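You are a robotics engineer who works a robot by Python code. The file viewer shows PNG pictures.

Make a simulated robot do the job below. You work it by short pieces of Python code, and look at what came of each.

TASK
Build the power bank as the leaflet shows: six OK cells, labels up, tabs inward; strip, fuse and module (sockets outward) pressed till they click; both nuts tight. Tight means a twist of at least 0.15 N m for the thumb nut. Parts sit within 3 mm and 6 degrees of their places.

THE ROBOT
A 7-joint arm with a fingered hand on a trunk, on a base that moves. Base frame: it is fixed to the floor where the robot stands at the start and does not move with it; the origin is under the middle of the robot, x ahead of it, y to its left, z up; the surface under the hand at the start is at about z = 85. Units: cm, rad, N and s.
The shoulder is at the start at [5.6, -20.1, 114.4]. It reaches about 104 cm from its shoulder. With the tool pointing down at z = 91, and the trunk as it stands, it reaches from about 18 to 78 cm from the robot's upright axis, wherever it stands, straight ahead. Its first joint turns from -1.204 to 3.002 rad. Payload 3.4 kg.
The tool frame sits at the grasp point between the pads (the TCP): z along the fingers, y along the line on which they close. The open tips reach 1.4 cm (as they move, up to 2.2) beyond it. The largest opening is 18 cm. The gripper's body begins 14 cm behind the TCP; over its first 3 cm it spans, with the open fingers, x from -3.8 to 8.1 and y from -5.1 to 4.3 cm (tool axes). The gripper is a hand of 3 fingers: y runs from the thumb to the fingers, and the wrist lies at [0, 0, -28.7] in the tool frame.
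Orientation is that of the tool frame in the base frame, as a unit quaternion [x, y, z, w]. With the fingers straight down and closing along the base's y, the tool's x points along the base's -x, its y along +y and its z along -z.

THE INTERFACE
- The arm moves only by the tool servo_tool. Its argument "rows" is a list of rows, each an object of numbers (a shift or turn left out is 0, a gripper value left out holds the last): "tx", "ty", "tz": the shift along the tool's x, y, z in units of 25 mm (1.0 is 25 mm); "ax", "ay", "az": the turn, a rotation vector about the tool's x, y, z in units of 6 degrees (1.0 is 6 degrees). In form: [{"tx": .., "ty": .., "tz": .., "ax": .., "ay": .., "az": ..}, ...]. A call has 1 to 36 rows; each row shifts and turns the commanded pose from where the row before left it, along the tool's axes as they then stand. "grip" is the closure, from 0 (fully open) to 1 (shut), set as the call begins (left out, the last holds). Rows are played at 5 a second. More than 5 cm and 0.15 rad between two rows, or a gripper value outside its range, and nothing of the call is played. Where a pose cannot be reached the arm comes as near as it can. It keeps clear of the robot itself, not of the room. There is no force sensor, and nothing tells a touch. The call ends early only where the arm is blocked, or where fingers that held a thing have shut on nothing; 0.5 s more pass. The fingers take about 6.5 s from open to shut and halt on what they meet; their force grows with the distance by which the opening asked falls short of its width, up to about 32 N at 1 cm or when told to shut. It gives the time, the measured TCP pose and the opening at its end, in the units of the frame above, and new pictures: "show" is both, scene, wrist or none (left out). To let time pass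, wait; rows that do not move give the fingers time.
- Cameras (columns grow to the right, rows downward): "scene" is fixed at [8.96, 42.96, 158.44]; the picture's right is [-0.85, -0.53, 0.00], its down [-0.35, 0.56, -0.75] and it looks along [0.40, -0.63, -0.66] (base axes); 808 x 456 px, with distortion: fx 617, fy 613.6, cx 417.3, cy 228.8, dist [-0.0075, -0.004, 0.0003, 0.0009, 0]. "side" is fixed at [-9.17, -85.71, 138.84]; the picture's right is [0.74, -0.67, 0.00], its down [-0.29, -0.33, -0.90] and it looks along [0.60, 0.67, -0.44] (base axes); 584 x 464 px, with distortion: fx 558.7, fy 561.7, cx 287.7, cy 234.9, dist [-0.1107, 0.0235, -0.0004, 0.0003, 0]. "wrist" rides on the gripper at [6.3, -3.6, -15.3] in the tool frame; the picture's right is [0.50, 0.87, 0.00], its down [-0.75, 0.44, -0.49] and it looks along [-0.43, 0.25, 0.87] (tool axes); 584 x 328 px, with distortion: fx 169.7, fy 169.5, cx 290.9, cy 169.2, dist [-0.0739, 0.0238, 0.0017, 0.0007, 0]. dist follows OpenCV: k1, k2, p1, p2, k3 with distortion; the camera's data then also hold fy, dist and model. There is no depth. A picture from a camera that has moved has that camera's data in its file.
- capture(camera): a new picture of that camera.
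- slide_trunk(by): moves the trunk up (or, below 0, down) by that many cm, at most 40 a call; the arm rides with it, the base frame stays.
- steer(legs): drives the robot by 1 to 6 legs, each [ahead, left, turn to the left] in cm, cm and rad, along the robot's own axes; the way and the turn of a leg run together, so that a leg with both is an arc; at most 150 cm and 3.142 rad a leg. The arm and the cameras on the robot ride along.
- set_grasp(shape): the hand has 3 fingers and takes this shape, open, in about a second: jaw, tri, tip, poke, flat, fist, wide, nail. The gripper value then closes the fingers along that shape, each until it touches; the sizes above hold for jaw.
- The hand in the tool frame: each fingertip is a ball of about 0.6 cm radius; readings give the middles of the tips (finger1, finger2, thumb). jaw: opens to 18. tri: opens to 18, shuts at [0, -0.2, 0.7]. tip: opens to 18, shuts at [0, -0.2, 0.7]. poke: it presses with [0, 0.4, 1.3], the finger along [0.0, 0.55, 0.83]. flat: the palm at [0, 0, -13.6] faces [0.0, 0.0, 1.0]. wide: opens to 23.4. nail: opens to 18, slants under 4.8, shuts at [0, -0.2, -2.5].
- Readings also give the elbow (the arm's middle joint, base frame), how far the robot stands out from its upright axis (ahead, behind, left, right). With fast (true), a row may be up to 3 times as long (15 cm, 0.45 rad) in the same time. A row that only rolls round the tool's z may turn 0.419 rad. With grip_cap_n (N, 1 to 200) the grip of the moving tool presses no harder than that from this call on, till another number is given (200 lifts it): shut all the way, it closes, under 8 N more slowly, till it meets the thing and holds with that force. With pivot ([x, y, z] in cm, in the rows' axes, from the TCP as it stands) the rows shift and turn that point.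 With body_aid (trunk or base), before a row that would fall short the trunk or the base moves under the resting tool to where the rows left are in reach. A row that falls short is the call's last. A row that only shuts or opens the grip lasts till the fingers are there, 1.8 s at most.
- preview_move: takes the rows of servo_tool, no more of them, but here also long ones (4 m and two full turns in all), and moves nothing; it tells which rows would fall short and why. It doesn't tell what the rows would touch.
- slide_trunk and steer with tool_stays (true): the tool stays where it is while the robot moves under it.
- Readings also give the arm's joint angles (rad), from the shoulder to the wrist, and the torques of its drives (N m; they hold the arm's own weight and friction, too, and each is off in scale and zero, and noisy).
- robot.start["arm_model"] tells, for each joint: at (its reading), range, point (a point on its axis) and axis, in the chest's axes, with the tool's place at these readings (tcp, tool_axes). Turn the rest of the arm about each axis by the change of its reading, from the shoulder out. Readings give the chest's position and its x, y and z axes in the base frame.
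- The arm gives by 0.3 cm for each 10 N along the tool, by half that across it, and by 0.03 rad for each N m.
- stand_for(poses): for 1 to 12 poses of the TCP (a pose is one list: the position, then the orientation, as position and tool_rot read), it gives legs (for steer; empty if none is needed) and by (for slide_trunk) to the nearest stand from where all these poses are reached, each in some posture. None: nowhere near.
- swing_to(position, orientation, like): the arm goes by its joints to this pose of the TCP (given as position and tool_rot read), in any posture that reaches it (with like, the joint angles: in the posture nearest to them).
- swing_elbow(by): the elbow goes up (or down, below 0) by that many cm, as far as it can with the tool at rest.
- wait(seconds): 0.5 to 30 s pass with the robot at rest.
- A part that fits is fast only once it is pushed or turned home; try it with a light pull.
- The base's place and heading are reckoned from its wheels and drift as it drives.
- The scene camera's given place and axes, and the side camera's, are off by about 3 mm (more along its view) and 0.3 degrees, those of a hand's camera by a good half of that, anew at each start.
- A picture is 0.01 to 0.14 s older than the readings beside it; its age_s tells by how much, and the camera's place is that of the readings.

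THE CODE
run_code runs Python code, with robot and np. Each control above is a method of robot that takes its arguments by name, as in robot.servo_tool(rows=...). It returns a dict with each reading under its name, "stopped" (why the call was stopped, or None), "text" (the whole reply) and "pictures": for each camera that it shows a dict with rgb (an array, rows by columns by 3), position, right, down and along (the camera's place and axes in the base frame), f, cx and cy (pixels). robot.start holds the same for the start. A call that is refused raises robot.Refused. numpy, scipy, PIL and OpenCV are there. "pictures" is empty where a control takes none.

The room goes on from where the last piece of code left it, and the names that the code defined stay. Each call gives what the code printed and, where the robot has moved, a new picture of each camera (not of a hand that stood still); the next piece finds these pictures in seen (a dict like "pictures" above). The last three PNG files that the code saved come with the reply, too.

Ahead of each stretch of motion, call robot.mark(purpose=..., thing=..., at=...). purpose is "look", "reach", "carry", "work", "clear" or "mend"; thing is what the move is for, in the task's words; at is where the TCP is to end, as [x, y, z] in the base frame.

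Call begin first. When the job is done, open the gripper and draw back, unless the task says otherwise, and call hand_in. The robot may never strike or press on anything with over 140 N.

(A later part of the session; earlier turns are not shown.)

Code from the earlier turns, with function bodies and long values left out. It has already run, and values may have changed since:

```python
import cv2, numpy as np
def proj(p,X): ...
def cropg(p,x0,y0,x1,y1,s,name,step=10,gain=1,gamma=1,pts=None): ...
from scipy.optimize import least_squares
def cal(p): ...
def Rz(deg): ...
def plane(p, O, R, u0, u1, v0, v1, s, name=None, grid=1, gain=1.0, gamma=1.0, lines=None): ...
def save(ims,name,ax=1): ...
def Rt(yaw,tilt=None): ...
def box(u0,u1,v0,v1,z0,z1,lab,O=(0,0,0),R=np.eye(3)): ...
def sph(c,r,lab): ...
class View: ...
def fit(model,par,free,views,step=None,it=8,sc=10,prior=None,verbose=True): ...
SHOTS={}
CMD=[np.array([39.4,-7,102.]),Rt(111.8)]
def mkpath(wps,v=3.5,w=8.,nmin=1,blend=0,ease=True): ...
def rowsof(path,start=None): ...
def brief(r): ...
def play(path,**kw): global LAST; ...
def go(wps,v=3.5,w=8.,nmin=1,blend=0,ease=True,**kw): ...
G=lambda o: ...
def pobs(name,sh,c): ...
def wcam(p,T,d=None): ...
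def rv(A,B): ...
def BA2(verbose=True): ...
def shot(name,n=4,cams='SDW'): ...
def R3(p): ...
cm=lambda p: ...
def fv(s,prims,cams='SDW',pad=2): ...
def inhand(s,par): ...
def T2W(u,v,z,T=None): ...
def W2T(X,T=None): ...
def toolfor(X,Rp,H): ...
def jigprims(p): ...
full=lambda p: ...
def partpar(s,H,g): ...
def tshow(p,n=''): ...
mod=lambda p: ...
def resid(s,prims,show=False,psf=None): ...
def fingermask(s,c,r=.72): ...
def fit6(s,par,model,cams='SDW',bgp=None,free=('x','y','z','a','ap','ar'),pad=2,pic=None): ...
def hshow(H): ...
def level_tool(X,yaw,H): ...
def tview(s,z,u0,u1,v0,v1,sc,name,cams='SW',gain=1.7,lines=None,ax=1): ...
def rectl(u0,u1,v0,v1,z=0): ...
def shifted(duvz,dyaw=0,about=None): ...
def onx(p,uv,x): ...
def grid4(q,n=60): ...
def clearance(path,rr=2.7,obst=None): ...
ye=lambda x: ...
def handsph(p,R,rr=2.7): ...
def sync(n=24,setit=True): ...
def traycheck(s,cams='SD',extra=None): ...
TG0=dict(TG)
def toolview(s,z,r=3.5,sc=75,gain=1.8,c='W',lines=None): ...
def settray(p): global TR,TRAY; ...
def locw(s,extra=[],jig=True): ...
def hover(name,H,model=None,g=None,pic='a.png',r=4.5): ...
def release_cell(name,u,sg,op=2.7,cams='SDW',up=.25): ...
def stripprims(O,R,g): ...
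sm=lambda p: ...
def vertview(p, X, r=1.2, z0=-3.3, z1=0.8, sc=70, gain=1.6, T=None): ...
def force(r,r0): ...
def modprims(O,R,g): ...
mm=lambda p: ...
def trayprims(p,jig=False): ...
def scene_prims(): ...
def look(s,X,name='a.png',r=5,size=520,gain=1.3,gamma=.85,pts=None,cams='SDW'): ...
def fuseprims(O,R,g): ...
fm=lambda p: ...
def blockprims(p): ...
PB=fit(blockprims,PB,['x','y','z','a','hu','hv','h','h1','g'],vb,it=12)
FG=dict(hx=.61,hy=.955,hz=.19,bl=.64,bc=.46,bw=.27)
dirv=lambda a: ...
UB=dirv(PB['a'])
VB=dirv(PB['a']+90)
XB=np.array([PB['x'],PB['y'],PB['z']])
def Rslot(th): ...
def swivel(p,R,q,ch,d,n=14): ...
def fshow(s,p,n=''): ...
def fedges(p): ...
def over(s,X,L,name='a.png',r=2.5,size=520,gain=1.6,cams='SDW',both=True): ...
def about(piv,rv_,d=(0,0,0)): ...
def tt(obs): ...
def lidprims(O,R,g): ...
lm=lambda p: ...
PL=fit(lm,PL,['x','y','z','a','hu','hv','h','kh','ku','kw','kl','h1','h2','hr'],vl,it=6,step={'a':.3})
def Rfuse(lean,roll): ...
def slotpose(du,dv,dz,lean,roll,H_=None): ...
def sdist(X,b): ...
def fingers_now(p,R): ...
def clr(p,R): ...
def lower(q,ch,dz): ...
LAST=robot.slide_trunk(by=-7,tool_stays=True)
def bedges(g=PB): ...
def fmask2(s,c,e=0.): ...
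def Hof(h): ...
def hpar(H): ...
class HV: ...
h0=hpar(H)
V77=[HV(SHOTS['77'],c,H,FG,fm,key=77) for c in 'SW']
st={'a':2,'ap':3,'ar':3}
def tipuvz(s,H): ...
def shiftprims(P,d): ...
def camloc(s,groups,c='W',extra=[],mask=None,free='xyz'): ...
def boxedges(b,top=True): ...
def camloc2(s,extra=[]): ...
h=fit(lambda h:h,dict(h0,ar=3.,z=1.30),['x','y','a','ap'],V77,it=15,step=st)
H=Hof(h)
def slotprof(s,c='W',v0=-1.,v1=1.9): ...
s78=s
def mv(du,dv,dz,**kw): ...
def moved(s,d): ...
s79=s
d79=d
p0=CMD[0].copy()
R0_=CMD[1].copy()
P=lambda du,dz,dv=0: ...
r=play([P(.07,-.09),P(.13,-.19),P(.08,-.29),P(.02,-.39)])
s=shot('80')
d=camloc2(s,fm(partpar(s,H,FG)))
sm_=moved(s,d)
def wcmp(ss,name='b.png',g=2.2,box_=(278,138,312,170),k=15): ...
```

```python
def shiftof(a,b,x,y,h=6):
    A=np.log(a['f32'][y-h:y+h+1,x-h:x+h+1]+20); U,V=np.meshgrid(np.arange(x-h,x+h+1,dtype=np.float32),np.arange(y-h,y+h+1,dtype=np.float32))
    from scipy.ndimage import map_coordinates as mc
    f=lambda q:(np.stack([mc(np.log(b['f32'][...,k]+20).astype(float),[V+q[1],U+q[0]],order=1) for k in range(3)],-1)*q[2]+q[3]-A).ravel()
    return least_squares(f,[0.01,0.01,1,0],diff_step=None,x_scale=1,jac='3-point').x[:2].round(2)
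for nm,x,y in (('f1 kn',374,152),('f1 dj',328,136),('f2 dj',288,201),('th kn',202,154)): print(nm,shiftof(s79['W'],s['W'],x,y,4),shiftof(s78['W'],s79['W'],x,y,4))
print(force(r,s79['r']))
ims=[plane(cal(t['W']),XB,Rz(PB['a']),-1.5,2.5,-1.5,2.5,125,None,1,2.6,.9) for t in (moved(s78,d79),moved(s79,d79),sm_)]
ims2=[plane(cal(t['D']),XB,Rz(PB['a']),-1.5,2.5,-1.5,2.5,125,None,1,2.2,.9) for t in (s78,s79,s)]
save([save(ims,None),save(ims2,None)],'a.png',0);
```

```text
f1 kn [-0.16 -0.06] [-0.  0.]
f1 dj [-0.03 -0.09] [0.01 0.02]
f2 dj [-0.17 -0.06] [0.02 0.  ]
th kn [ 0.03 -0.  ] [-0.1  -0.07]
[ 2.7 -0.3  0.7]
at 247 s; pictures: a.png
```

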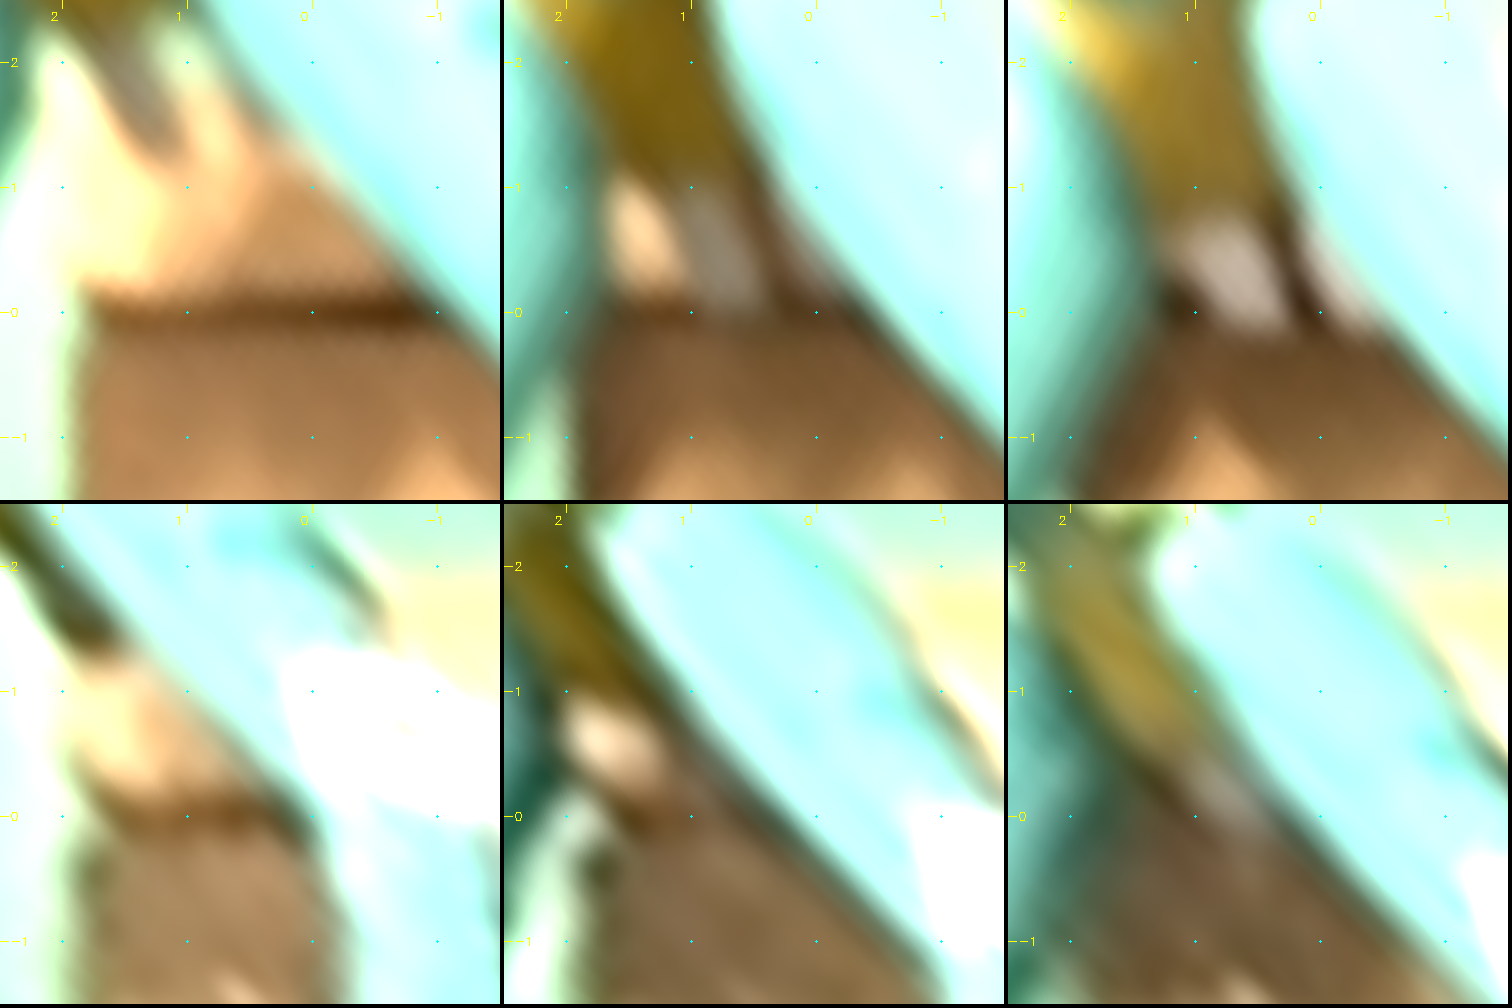

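```python
s80=s; d80=d
r=play([P(-.10,-.41),P(-.22,-.43)])
s=shot('81'); print('M-CMD uvz',((s['M']-CMD[0])@Rz(PB['a'])).round(3))
d=camloc2(s,fm(partpar(s,H,FG)))
sm_=moved(s,d); print(tipuvz(sm_,H), clr(*sm_['TT']))
a=over(sm_,XB+[0,0,.6],fedges(partpar(sm_,H,FG))+bedges(),'a.png',r=2.5,gain=1.8)
wcmp([s79,s80,s]);
for nm,x,y in (('f1 kn',374,152),('f1 dj',328,136),('f2 dj',288,201),('th kn',202,154)): print(nm,shiftof(s79['W'],s['W'],x,y,4))
```

```text
t 247.8 pos [ 57.91 -35.72  87.85] err [ 0.03 -0.05  0.02] rot err [-0.04 -0.03 -0.02] w 1.69 tips [[1.25, 0.44, 0.61], [-1.21, 0.32, 0.56], [0.06, -0.79, 0.45]] stopped None
   q [2.279, 1.73, -2.196, 2.482, -2.803, 0.892, 1.197] tau [4.64, -7.35, 6.85, 3.57, -0.21, -0.33, -0.09] chest z 109.22
M-CMD uvz [ 0.013 -0.121 -0.002]
cam shift uvz [ 0.012 -0.05   0.219]
[[-0.324, -0.695, -0.139], [-0.327, 0.033, -0.185], [-0.33, 0.762, -0.231], [0.39, 0.145, 1.528]] {'lid': (-0.02, 16), 'jig': (0.8, 49), 'block': (0.32, 34), 'table': 1.07}
f1 kn [-0.14 -0.01]
f1 dj [-0.01 -0.06]
f2 dj [-0.26 -0.08]
th kn [ 0.04 -0.  ]
at 248 s; pictures: scene, wrist, side, a.png, b.png
```

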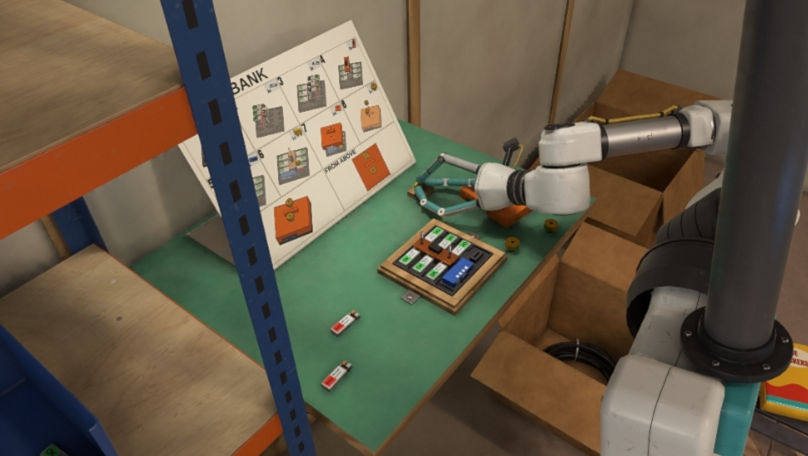

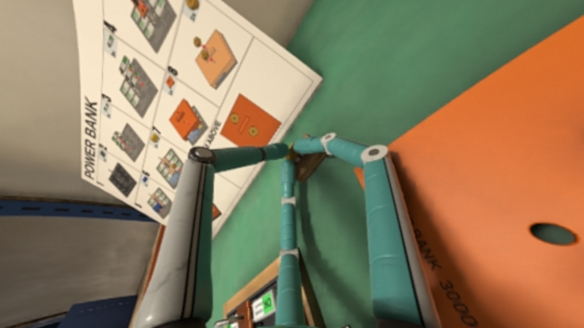

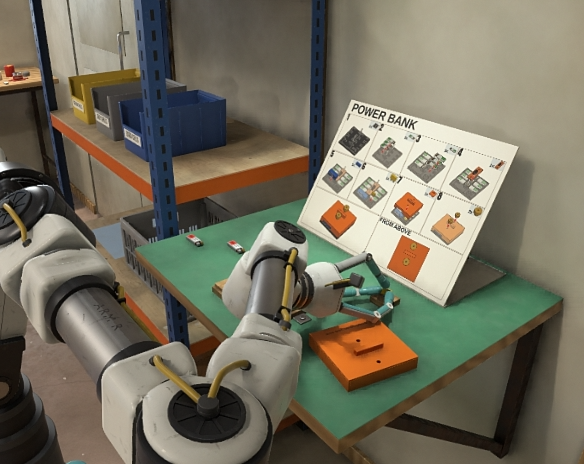

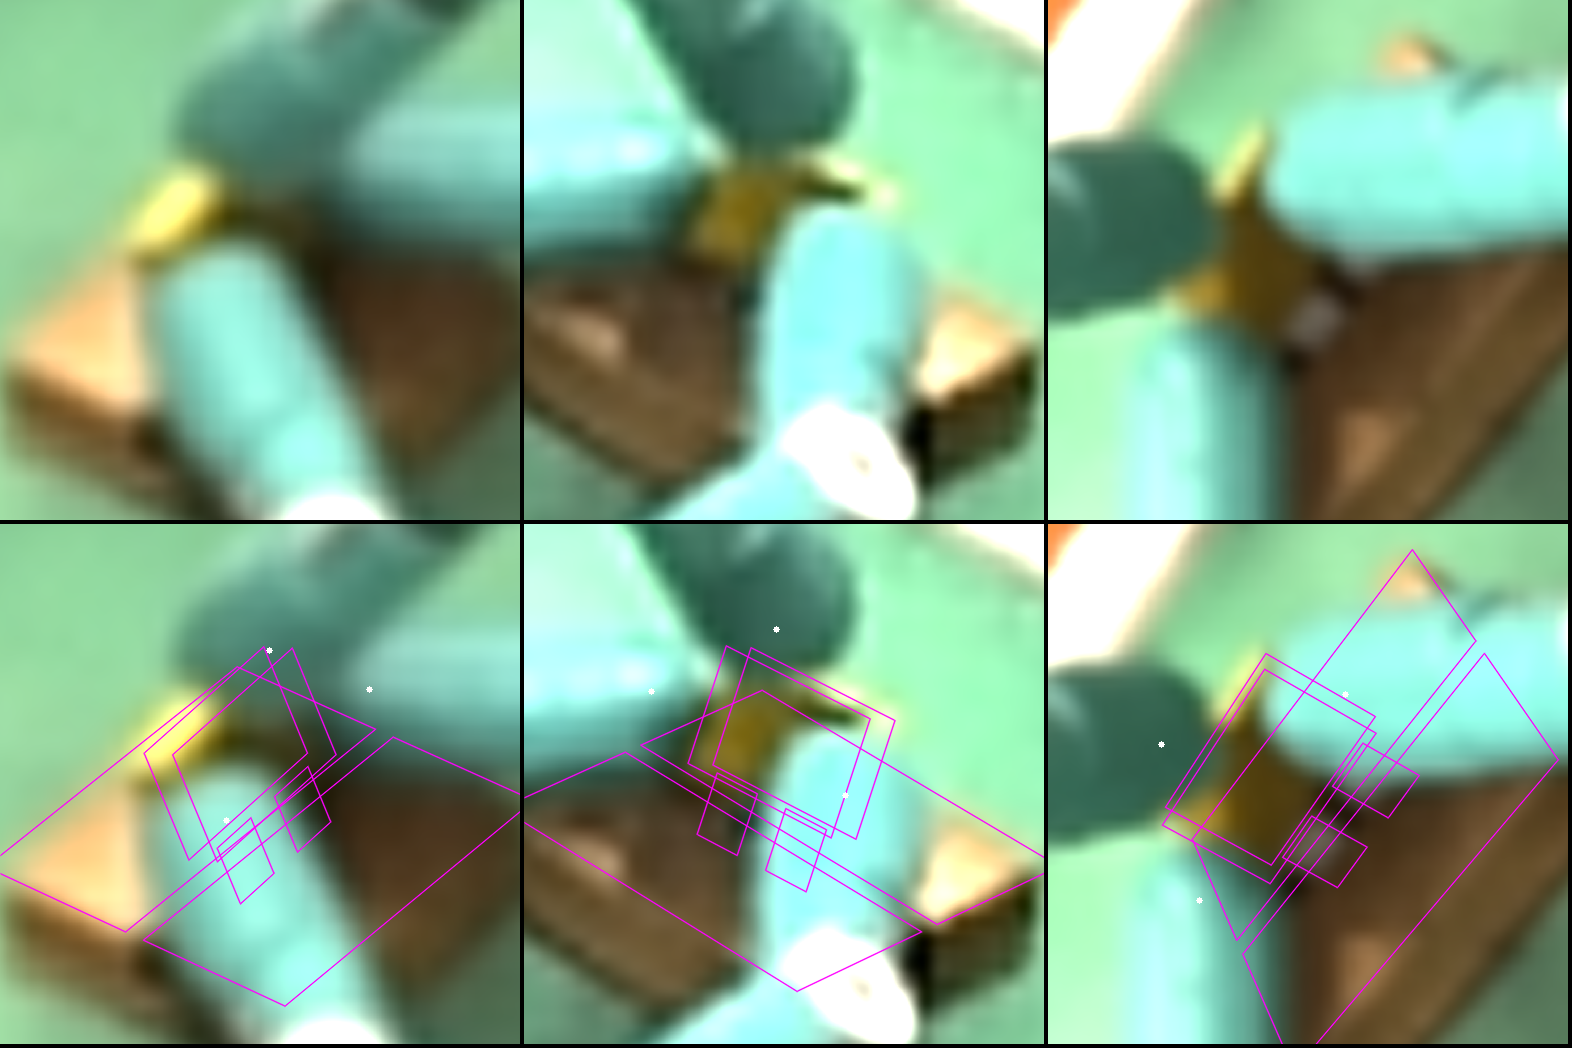

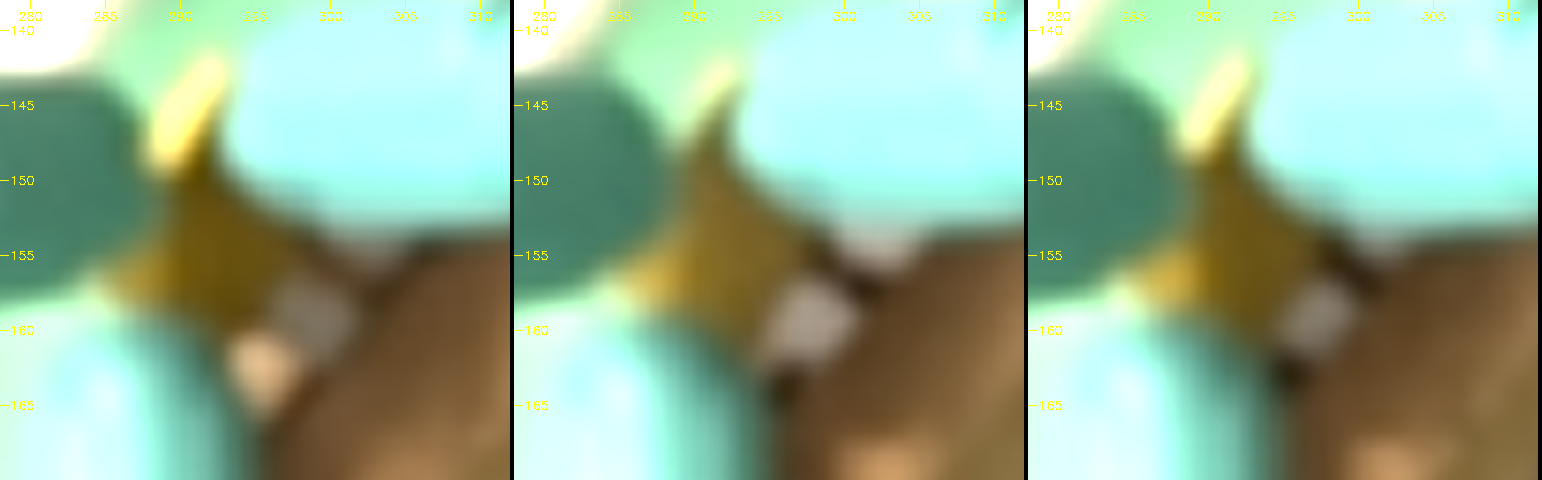

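```python
s81=s; d81=d
piv=CMD[0]+CMD[1]@H[0]
a=about(piv,3.*VB,-.10*UB+[0,0,-.15]); print(np.degrees(np.arccos(-a[1][2,2])),clr(a[0]+[0,0,.12],a[1]))
r=go([a],w=1.5,ease=False)
s=shot('82'); print('M-CMD uvz',((s['M']-CMD[0])@Rz(PB['a'])).round(3))
d=camloc2(s,fm(partpar(s,H,FG)))
sm_=moved(s,d); print(tipuvz(sm_,H), clr(*sm_['TT']))
a=over(sm_,XB+[0,0,.6],fedges(partpar(sm_,H,FG))+bedges(),'a.png',r=2.5,gain=1.8)
wcmp([s80,s81,s]);
for c in 'SD':
    v=View(s[c],blockprims(PB),pad=3,mask=fmask2(s,c,.15)); b=fit(lambda g: blockprims(g)+fm(partpar(sm_,H,FG)),PB,'xy',[v],verbose=False); print(c,((np.array([b['x'],b['y'],b['z']])-XB)@Rz(PB['a'])).round(3))
```

```text
65.42528090951599 {'lid': (0.04, 16), 'jig': (0.84, 49), 'block': (0.19, 33), 'table': 1.03}
t 248.8 pos [ 57.92 -35.71  87.72] err [ 0.1  -0.04 -0.02] rot err [-0.02  0.01 -0.03] w 1.71 tips [[1.19, 0.35, 0.59], [-1.17, 0.27, 0.6], [0.06, -0.79, 0.45]] stopped None
   q [2.274, 1.717, -2.154, 2.459, -2.686, 0.902, 1.131] tau [4.38, -7.27, 7.4, 2.1, 0.02, -0.25, -0.14] chest z 109.22
M-CMD uvz [ 0.097 -0.026 -0.064]
cam shift uvz [-0.011 -0.096  0.252]
[[-0.484, -0.711, -0.249], [-0.49, 0.018, -0.294], [-0.495, 0.747, -0.339], [0.32, 0.128, 1.377]] {'lid': (0.18, 16), 'jig': (1.01, 49), 'block': (0.29, 33), 'table': 1.15}
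S [-0.257  0.124  0.   ]
D [-0.208  0.038  0.   ]
at 249 s; pictures: scene, wrist, side, a.png, b.png
```

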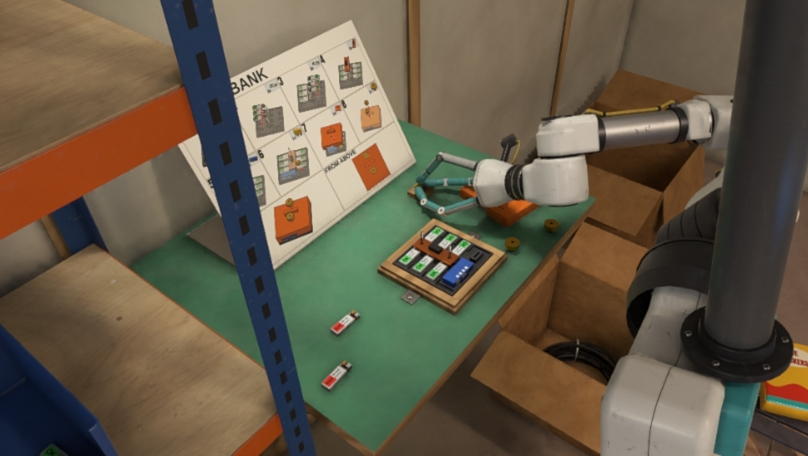

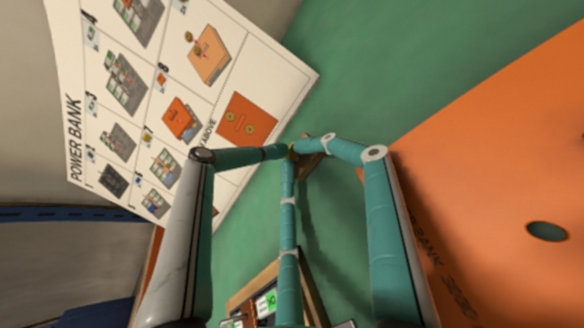

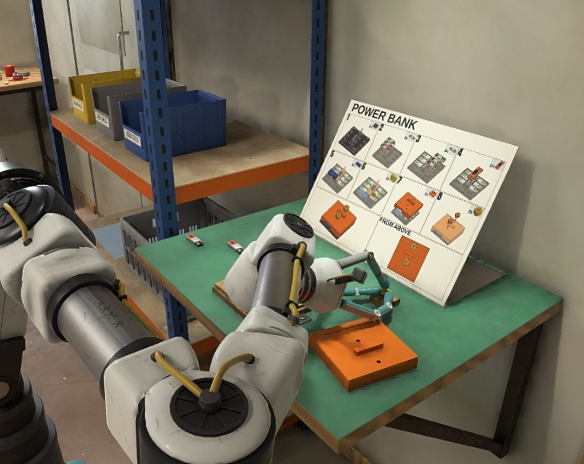

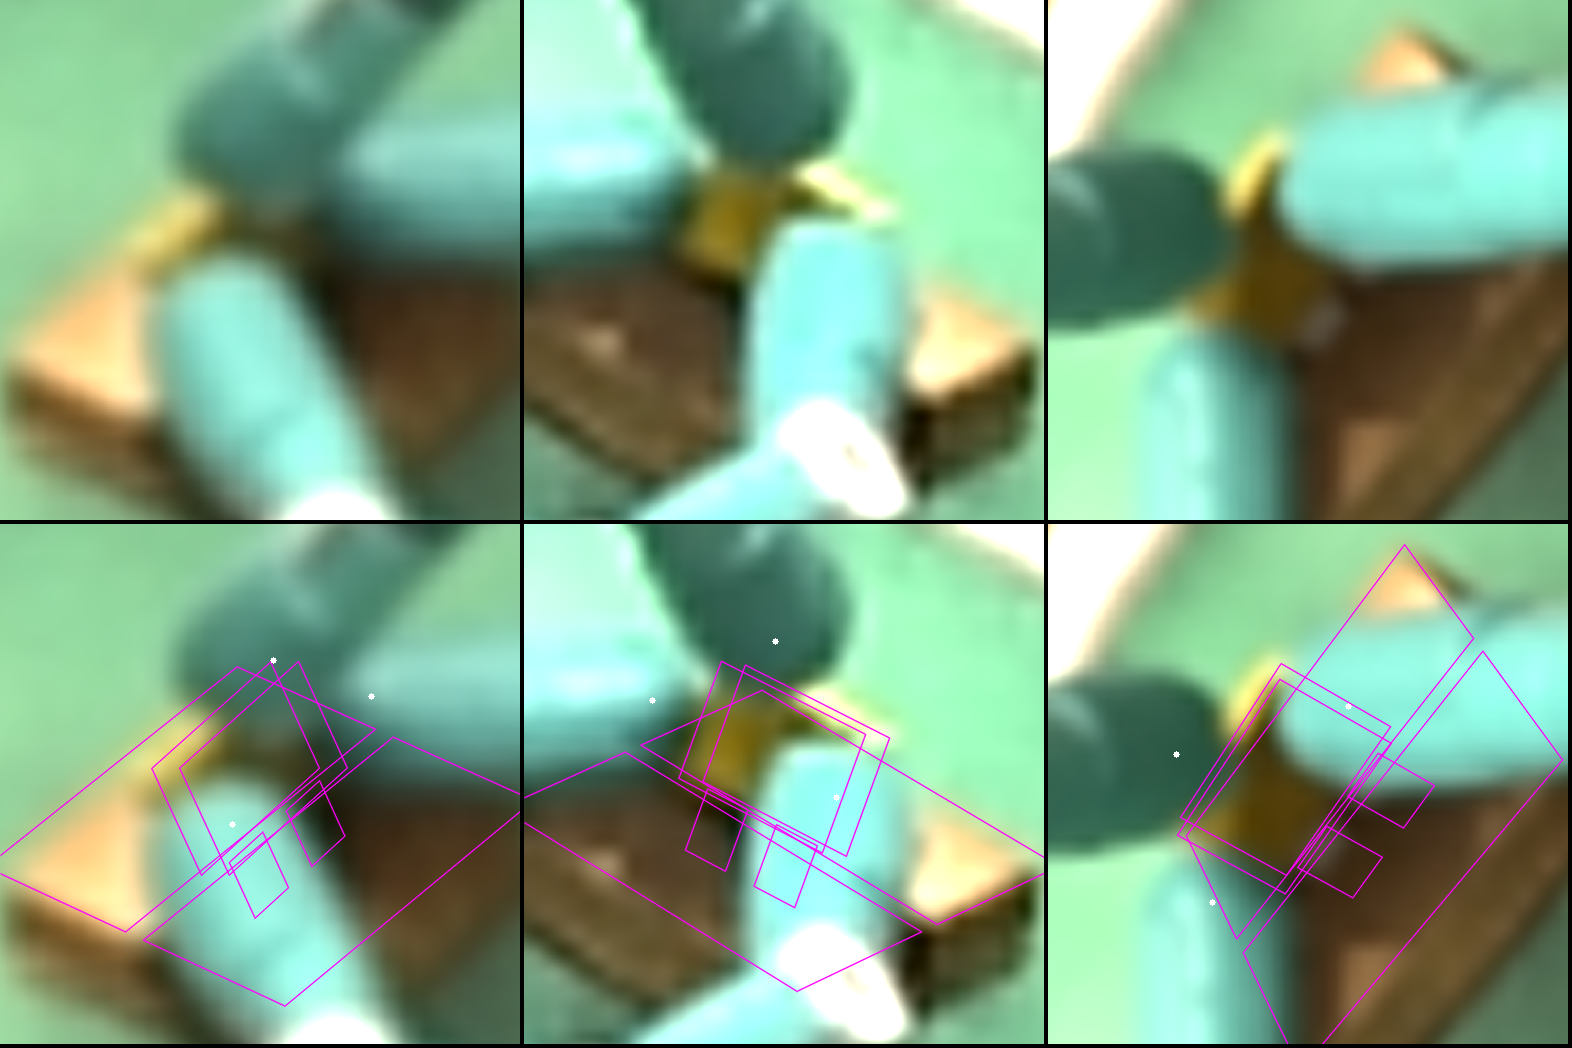

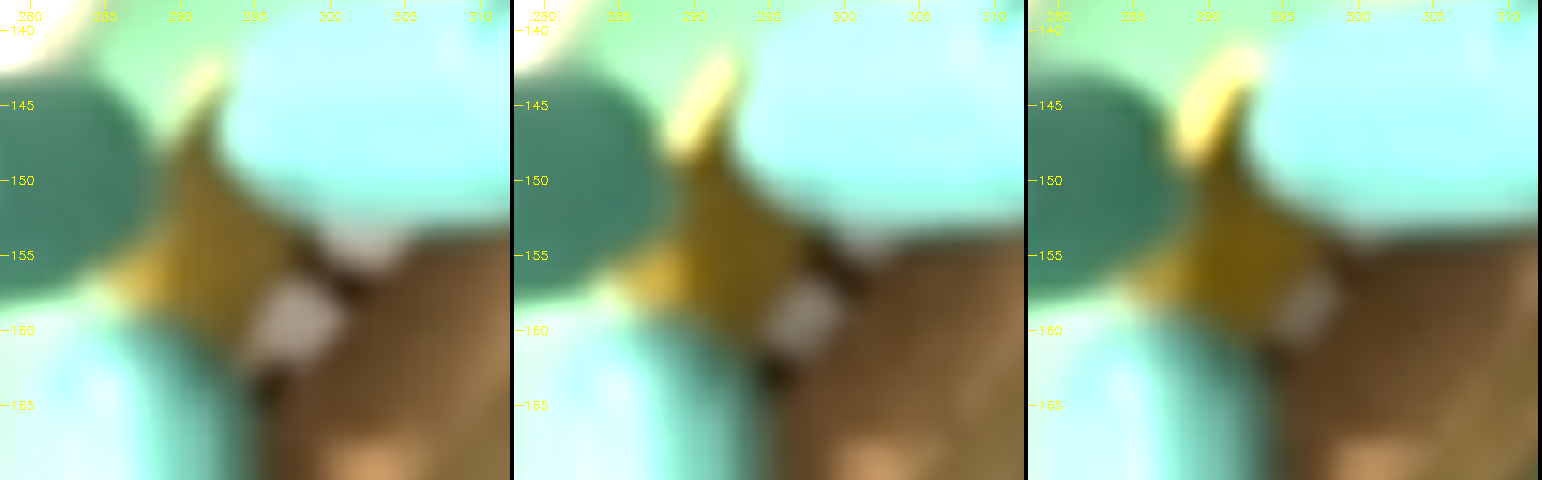

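```python
robot.mark(purpose='clear',thing='fuse',at=list(map(float,CMD[0])))
r=play([(CMD[0].copy(),CMD[1].copy())],grip=G(3.0))
s=shot('83')
a=over(s,XB+[0,0,.6],bedges(),'a.png',r=3,gain=1.6)
```

```text
t 250.1 pos [ 57.83 -35.73  87.98] err [ 0.01 -0.06  0.24] rot err [-0.04  0.08  0.15] w 3.18 tips [[2.02, 1.0, 0.68], [-1.93, 0.77, 0.71], [0.04, -2.23, 0.71]] stopped None
   q [2.274, 1.717, -2.15, 2.457, -2.684, 0.901, 1.127] tau [2.89, -6.35, 4.82, 2.11, 0.66, -0.02, -0.22] chest z 109.07
at 250 s; pictures: scene, wrist, side, a.png
```

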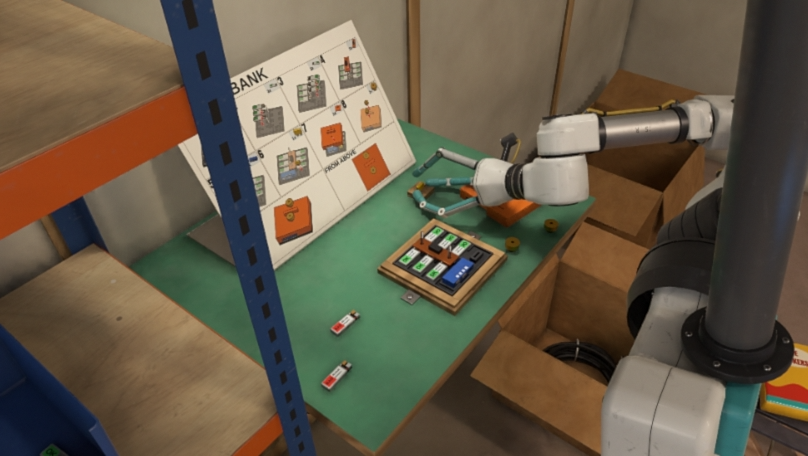

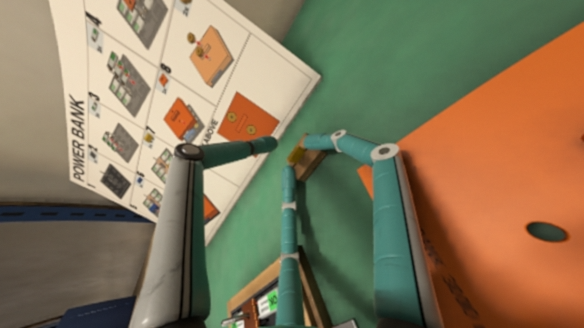

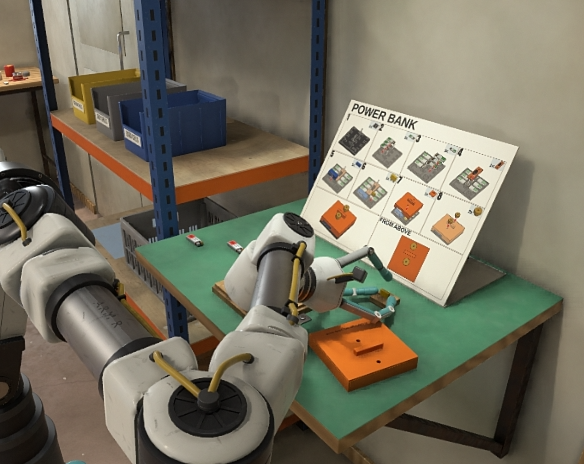

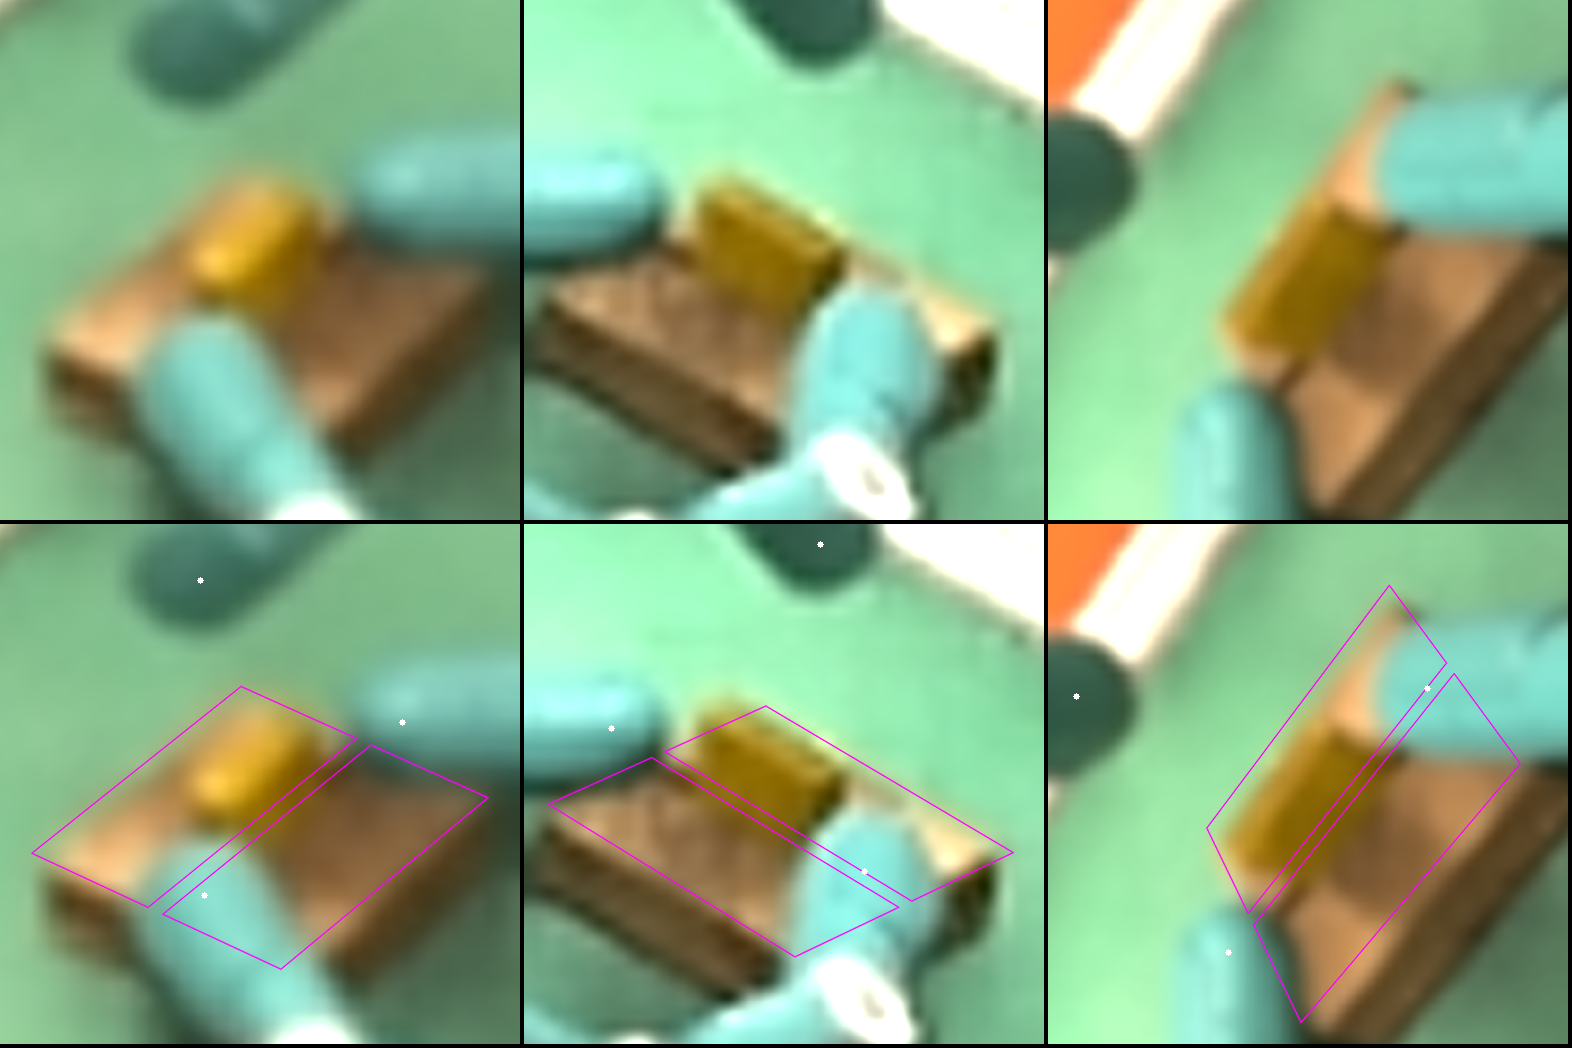

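```python
Rv=Rt(PB['a']+90)
Pg=XB-.25*UB+.05*VB-.26*UB
wps=[(CMD[0]+[0,0,1.0],None,.7),(np.r_[Pg[:2],89.5],Rv)]
pth=mkpath(wps,w=7,blend=.5)
tp=np.array([[1.85,1.05,.7],[-1.85,1.05,.7],[0,-2.15,.7]]); fb=box(-.25,.25,-.96,.96,0,1.25,'f',XB-.22*UB+.05*VB,Rz(PB['a']))
for pp,RR in pth: print(pp.round(2),(sdist(pp+tp@RR.T,fb)-.65).round(2),clr(pp,RR))
print(clearance(pth,2.1))
robot.mark(purpose='reach',thing='fuse',at=list(map(float,np.r_[Pg[:2],87.8])))
r=go(wps,w=7,blend=.5)
s=shot('84'); print(s['M']-CMD[0])
a=over(s,XB+[0,0,.9],bedges(),'a.png',r=3.5,gain=1.5)
```

```text
[ 57.82 -35.67  87.91] [0.19 0.4  1.47] {'lid': (0.08, 16), 'jig': (0.87, 49), 'block': (0.23, 33), 'table': 1.08}
[ 57.82 -35.67  88.41] [0.19 0.4  1.97] {'lid': (0.59, 16), 'jig': (1.22, 49), 'block': (0.74, 33), 'table': 1.59}
[ 57.85 -35.67  88.78] [0.22 0.41 2.25] {'lid': (1.25, 15), 'jig': (1.83, 47), 'block': (1.15, 33), 'table': 2.14}
[ 57.9  -35.69  88.86] [0.28 0.45 2.19] {'lid': (1.9, 14), 'jig': (2.5, 46), 'block': (1.26, 30), 'table': 2.36}
[ 57.95 -35.71  88.94] [0.35 0.5  2.12] {'lid': (2.48, 13), 'jig': (3.19, 45), 'block': (1.32, 30), 'table': 2.42}
[ 57.99 -35.73  89.02] [0.44 0.57 2.05] {'lid': (2.99, 12), 'jig': (3.85, 44), 'block': (1.4, 30), 'table': 2.49}
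[ 58.04 -35.75  89.1 ] [0.55 0.65 1.97] {'lid': (3.44, 11), 'jig': (4.46, 43), 'block': (1.48, 30), 'table': 2.57}
[ 58.09 -35.76  89.18] [0.67 0.75 1.88] {'lid': (3.82, 9), 'jig': (5.0, 42), 'block': (1.57, 30), 'table': 2.66}
[ 58.14 -35.78  89.26] [0.8  0.86 1.78] {'lid': (4.18, 9), 'jig': (5.44, 39), 'block': (1.67, 30), 'table': 2.76}
[ 58.19 -35.8   89.34] [0.94 0.98 1.67] {'lid': (4.57, 9), 'jig': (5.84, 39), 'block': (1.78, 30), 'table': 2.87}
[ 58.24 -35.82  89.42] [1.1  1.12 1.55] {'lid': (4.93, 8), 'jig': (6.26, 39), 'block': (1.89, 30), 'table': 2.99}
[ 58.27 -35.83  89.48] [1.22 1.22 1.45] {'lid': (5.16, 6), 'jig': (6.57, 39), 'block': (1.98, 30), 'table': 3.08}
[ 58.29 -35.83  89.5 ] [1.26 1.26 1.42] {'lid': (5.23, 6), 'jig': (6.68, 39), 'block': (2.01, 0), 'table': 3.11}
{'leaflet': (4.86, 12, 55), 'shelf': (43.07, 12, 39), 'wall': (20.92, 12, 63)}
t 253.4 pos [ 58.22 -35.94  89.45] err [-0.07 -0.11 -0.05] rot err [ 0.01  0.16 -0.28] w 3.13 tips [[1.91, 1.11, 0.73], [-1.87, 1.09, 0.8], [0.04, -2.23, 0.71]] stopped None
   q [2.269, 1.077, -2.018, 1.539, -1.347, 1.581, 0.503] tau [16.05, -6.8, 9.13, -0.76, 0.82, -0.15, -0.14] chest z 109.04
[ 0.00095339 -0.10295013 -0.02853983]
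at 253 s; pictures: scene, wrist, side, a.png
```

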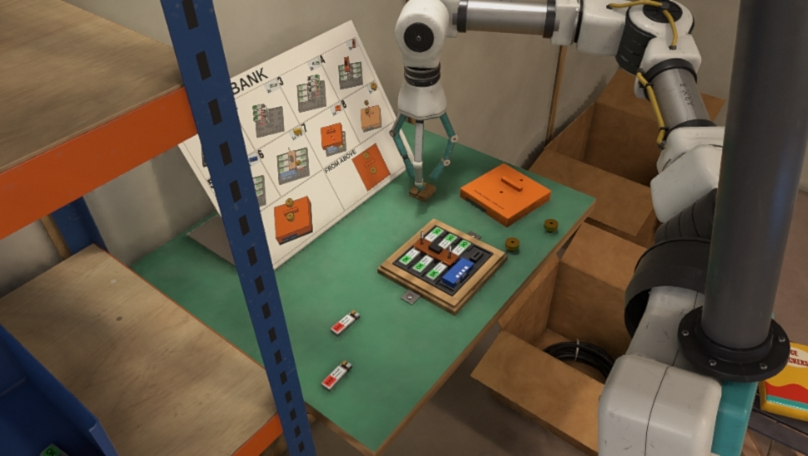

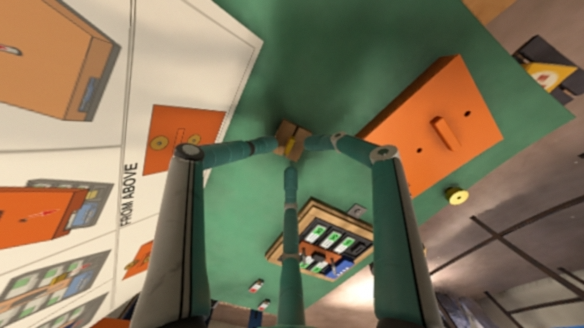

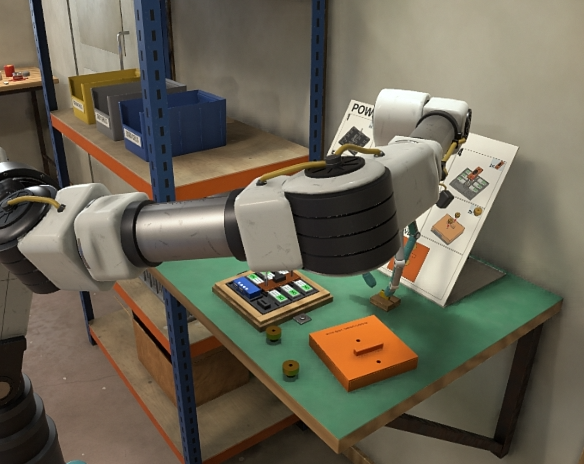

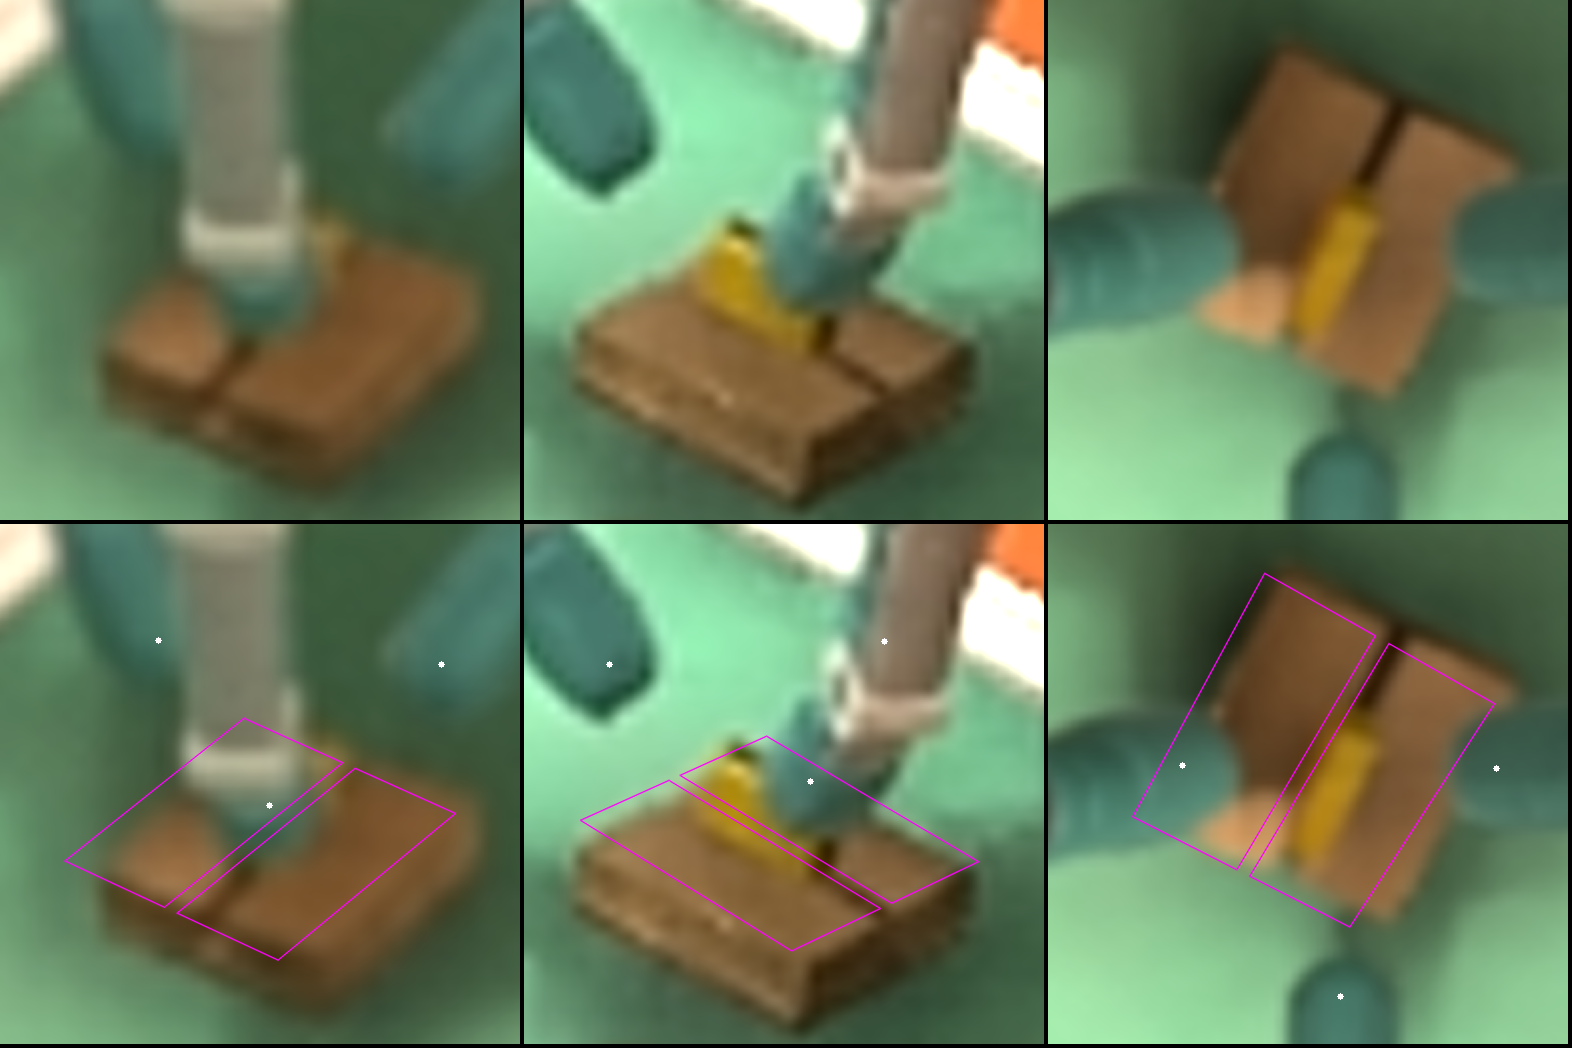

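```python
def ufuse(O,R,g):
    P=[box(-g['hz'],g['hz'],-g['hy'],g['hy'],-g['hx'],g['hx'],'fbody',O,R)]
    for i,sg in enumerate((-1,1)):
        P.append(box(-.035,.035,sg*g['bc']-g['bw'],sg*g['bc']+g['bw'],-g['hx']-g['bl'],-g['hx'],'blade%d'%i,O,R))
    return P
um=lambda p: ufuse([p['x'],p['y'],p['z']],R3(p),p)
PB0=dict(PB); PB2=dict(PB,x=PB['x']-.45,y=PB['y']+.1,a=-1)
PU=dict(FG,x=PB2['x'],y=PB2['y']+.1,z=PB['z']+.61,a=-1,ap=0,ar=0)
vv=fv(s,blockprims(PB2)+um(PU),'SDW',3)
for i in range(2):
    PB2=fit(lambda g: blockprims(g)+um(PU),PB2,'xya',vv)
    PU=fit(lambda g: blockprims(PB2)+um(g),PU,['x','y','z','a','ap']+(['hz'] if i else []),vv,step={'ap':3,'a':2})
for v in vv: fit(lambda g: blockprims(g)+um(PU),PB2,'xy',[v])
save([v.resid(blockprims(PB2)+um(PU),7) for v in vv],'a.png',0);
print((np.array([PU['x']-PB2['x'],PU['y']-PB2['y'],PU['z']-PB2['z']])@Rz(PB2['a'])).round(3))
```

```text
{'x': 58.427, 'y': -36.157, 'a': -0.31} rms 6.9
{'x': 58.455, 'y': -35.979, 'z': 86.791, 'a': 2.167, 'ap': -3.615} rms 6.3
{'x': 58.422, 'y': -36.161, 'a': -0.015} rms 6.3
{'x': 58.451, 'y': -35.984, 'z': 86.79, 'a': 3.083, 'ap': -2.539, 'hz': 0.226} rms 6.3
{'x': 58.417, 'y': -36.111} rms 4.4
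{'x': 58.429, 'y': -36.207} rms 8.7
{'x': 58.413, 'y': -36.149} rms 5.3
[0.029 0.176 0.534]
at 253 s; pictures: a.png
```

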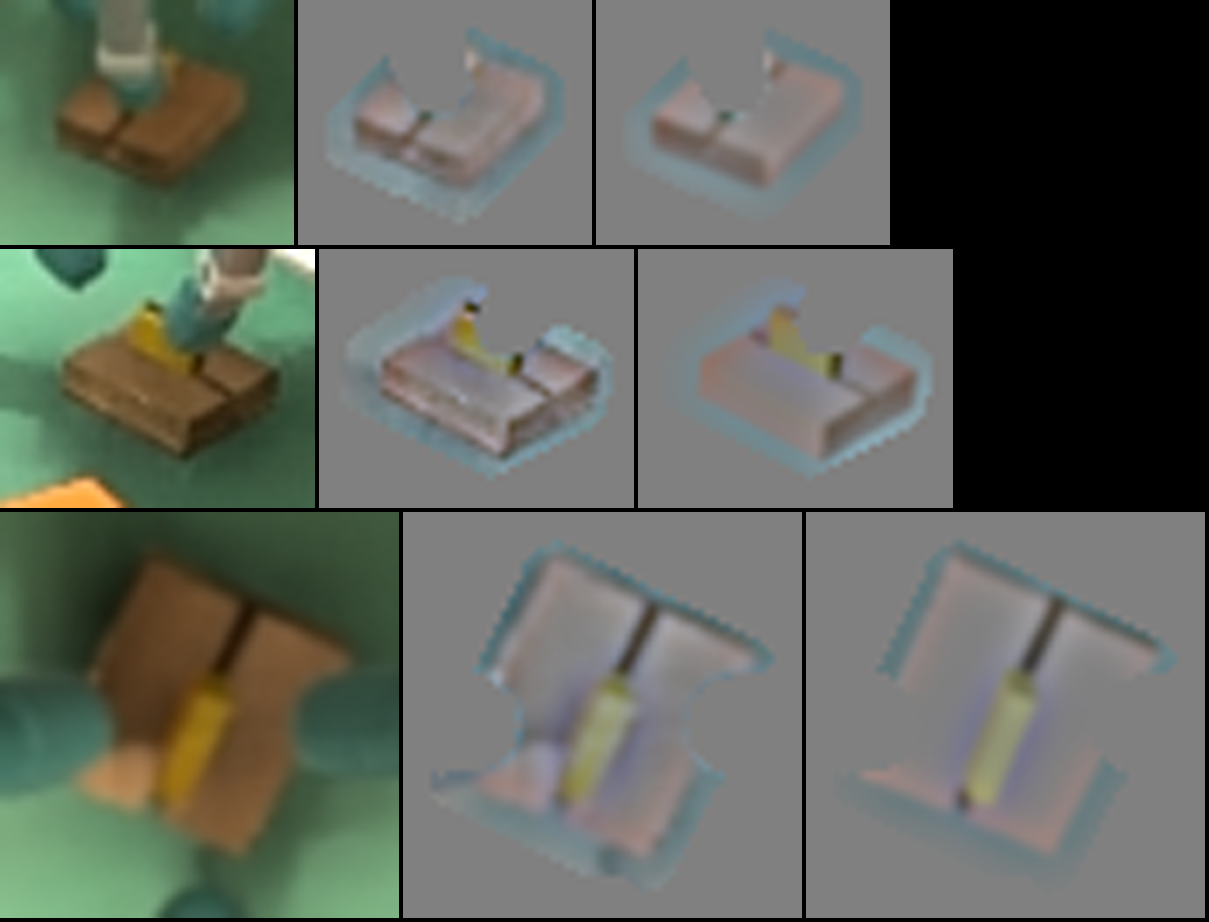

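```python
PU.update(x=58.44,y=-36.0,z=86.85,a=1,ap=0,hz=FG['hz'])
Pg=np.array([58.44-.3,-36.0,87.8])
r=go([(Pg,Rt(91))],v=.9,grip=G(2.0),grip_cap_n=8)
r=play([(Pg,Rt(91))],grip=1.0,grip_cap_n=8)
s=shot('85'); print(s['M']-CMD[0])
a=over(s,[58.4,-36,86.9],bedges(PB2),'a.png',r=3,gain=1.7)
```

```text
t 254.9 pos [ 58.03 -35.94  87.76] err [-0.11  0.06 -0.04] rot err [-0.24  0.08 -0.03] w 1.88 tips [[1.41, 0.79, 0.67], [-1.38, 0.74, 0.8], [-0.08, -1.66, 0.81]] stopped None
   q [2.241, 1.089, -2.014, 1.557, -1.367, 1.56, 0.4] tau [16.89, -6.43, 10.09, -0.41, 0.64, -0.22, -0.1] chest z 109.05
t 256.3 pos [ 58.04 -35.87  87.72] err [-0.1   0.13 -0.08] rot err [-0.16  0.16 -0.03] w 0.75 tips [[0.38, 0.41, 0.63], [-0.51, 0.37, 0.56], [-0.03, -0.87, 0.7]] stopped None
   q [2.239, 1.089, -2.014, 1.552, -1.365, 1.559, 0.398] tau [16.91, -5.47, 9.57, -0.15, 0.73, -0.17, -0.12] chest z 109.04
[-0.04075733  0.00355926 -0.02557208]
at 256 s; pictures: scene, wrist, side, a.png
```

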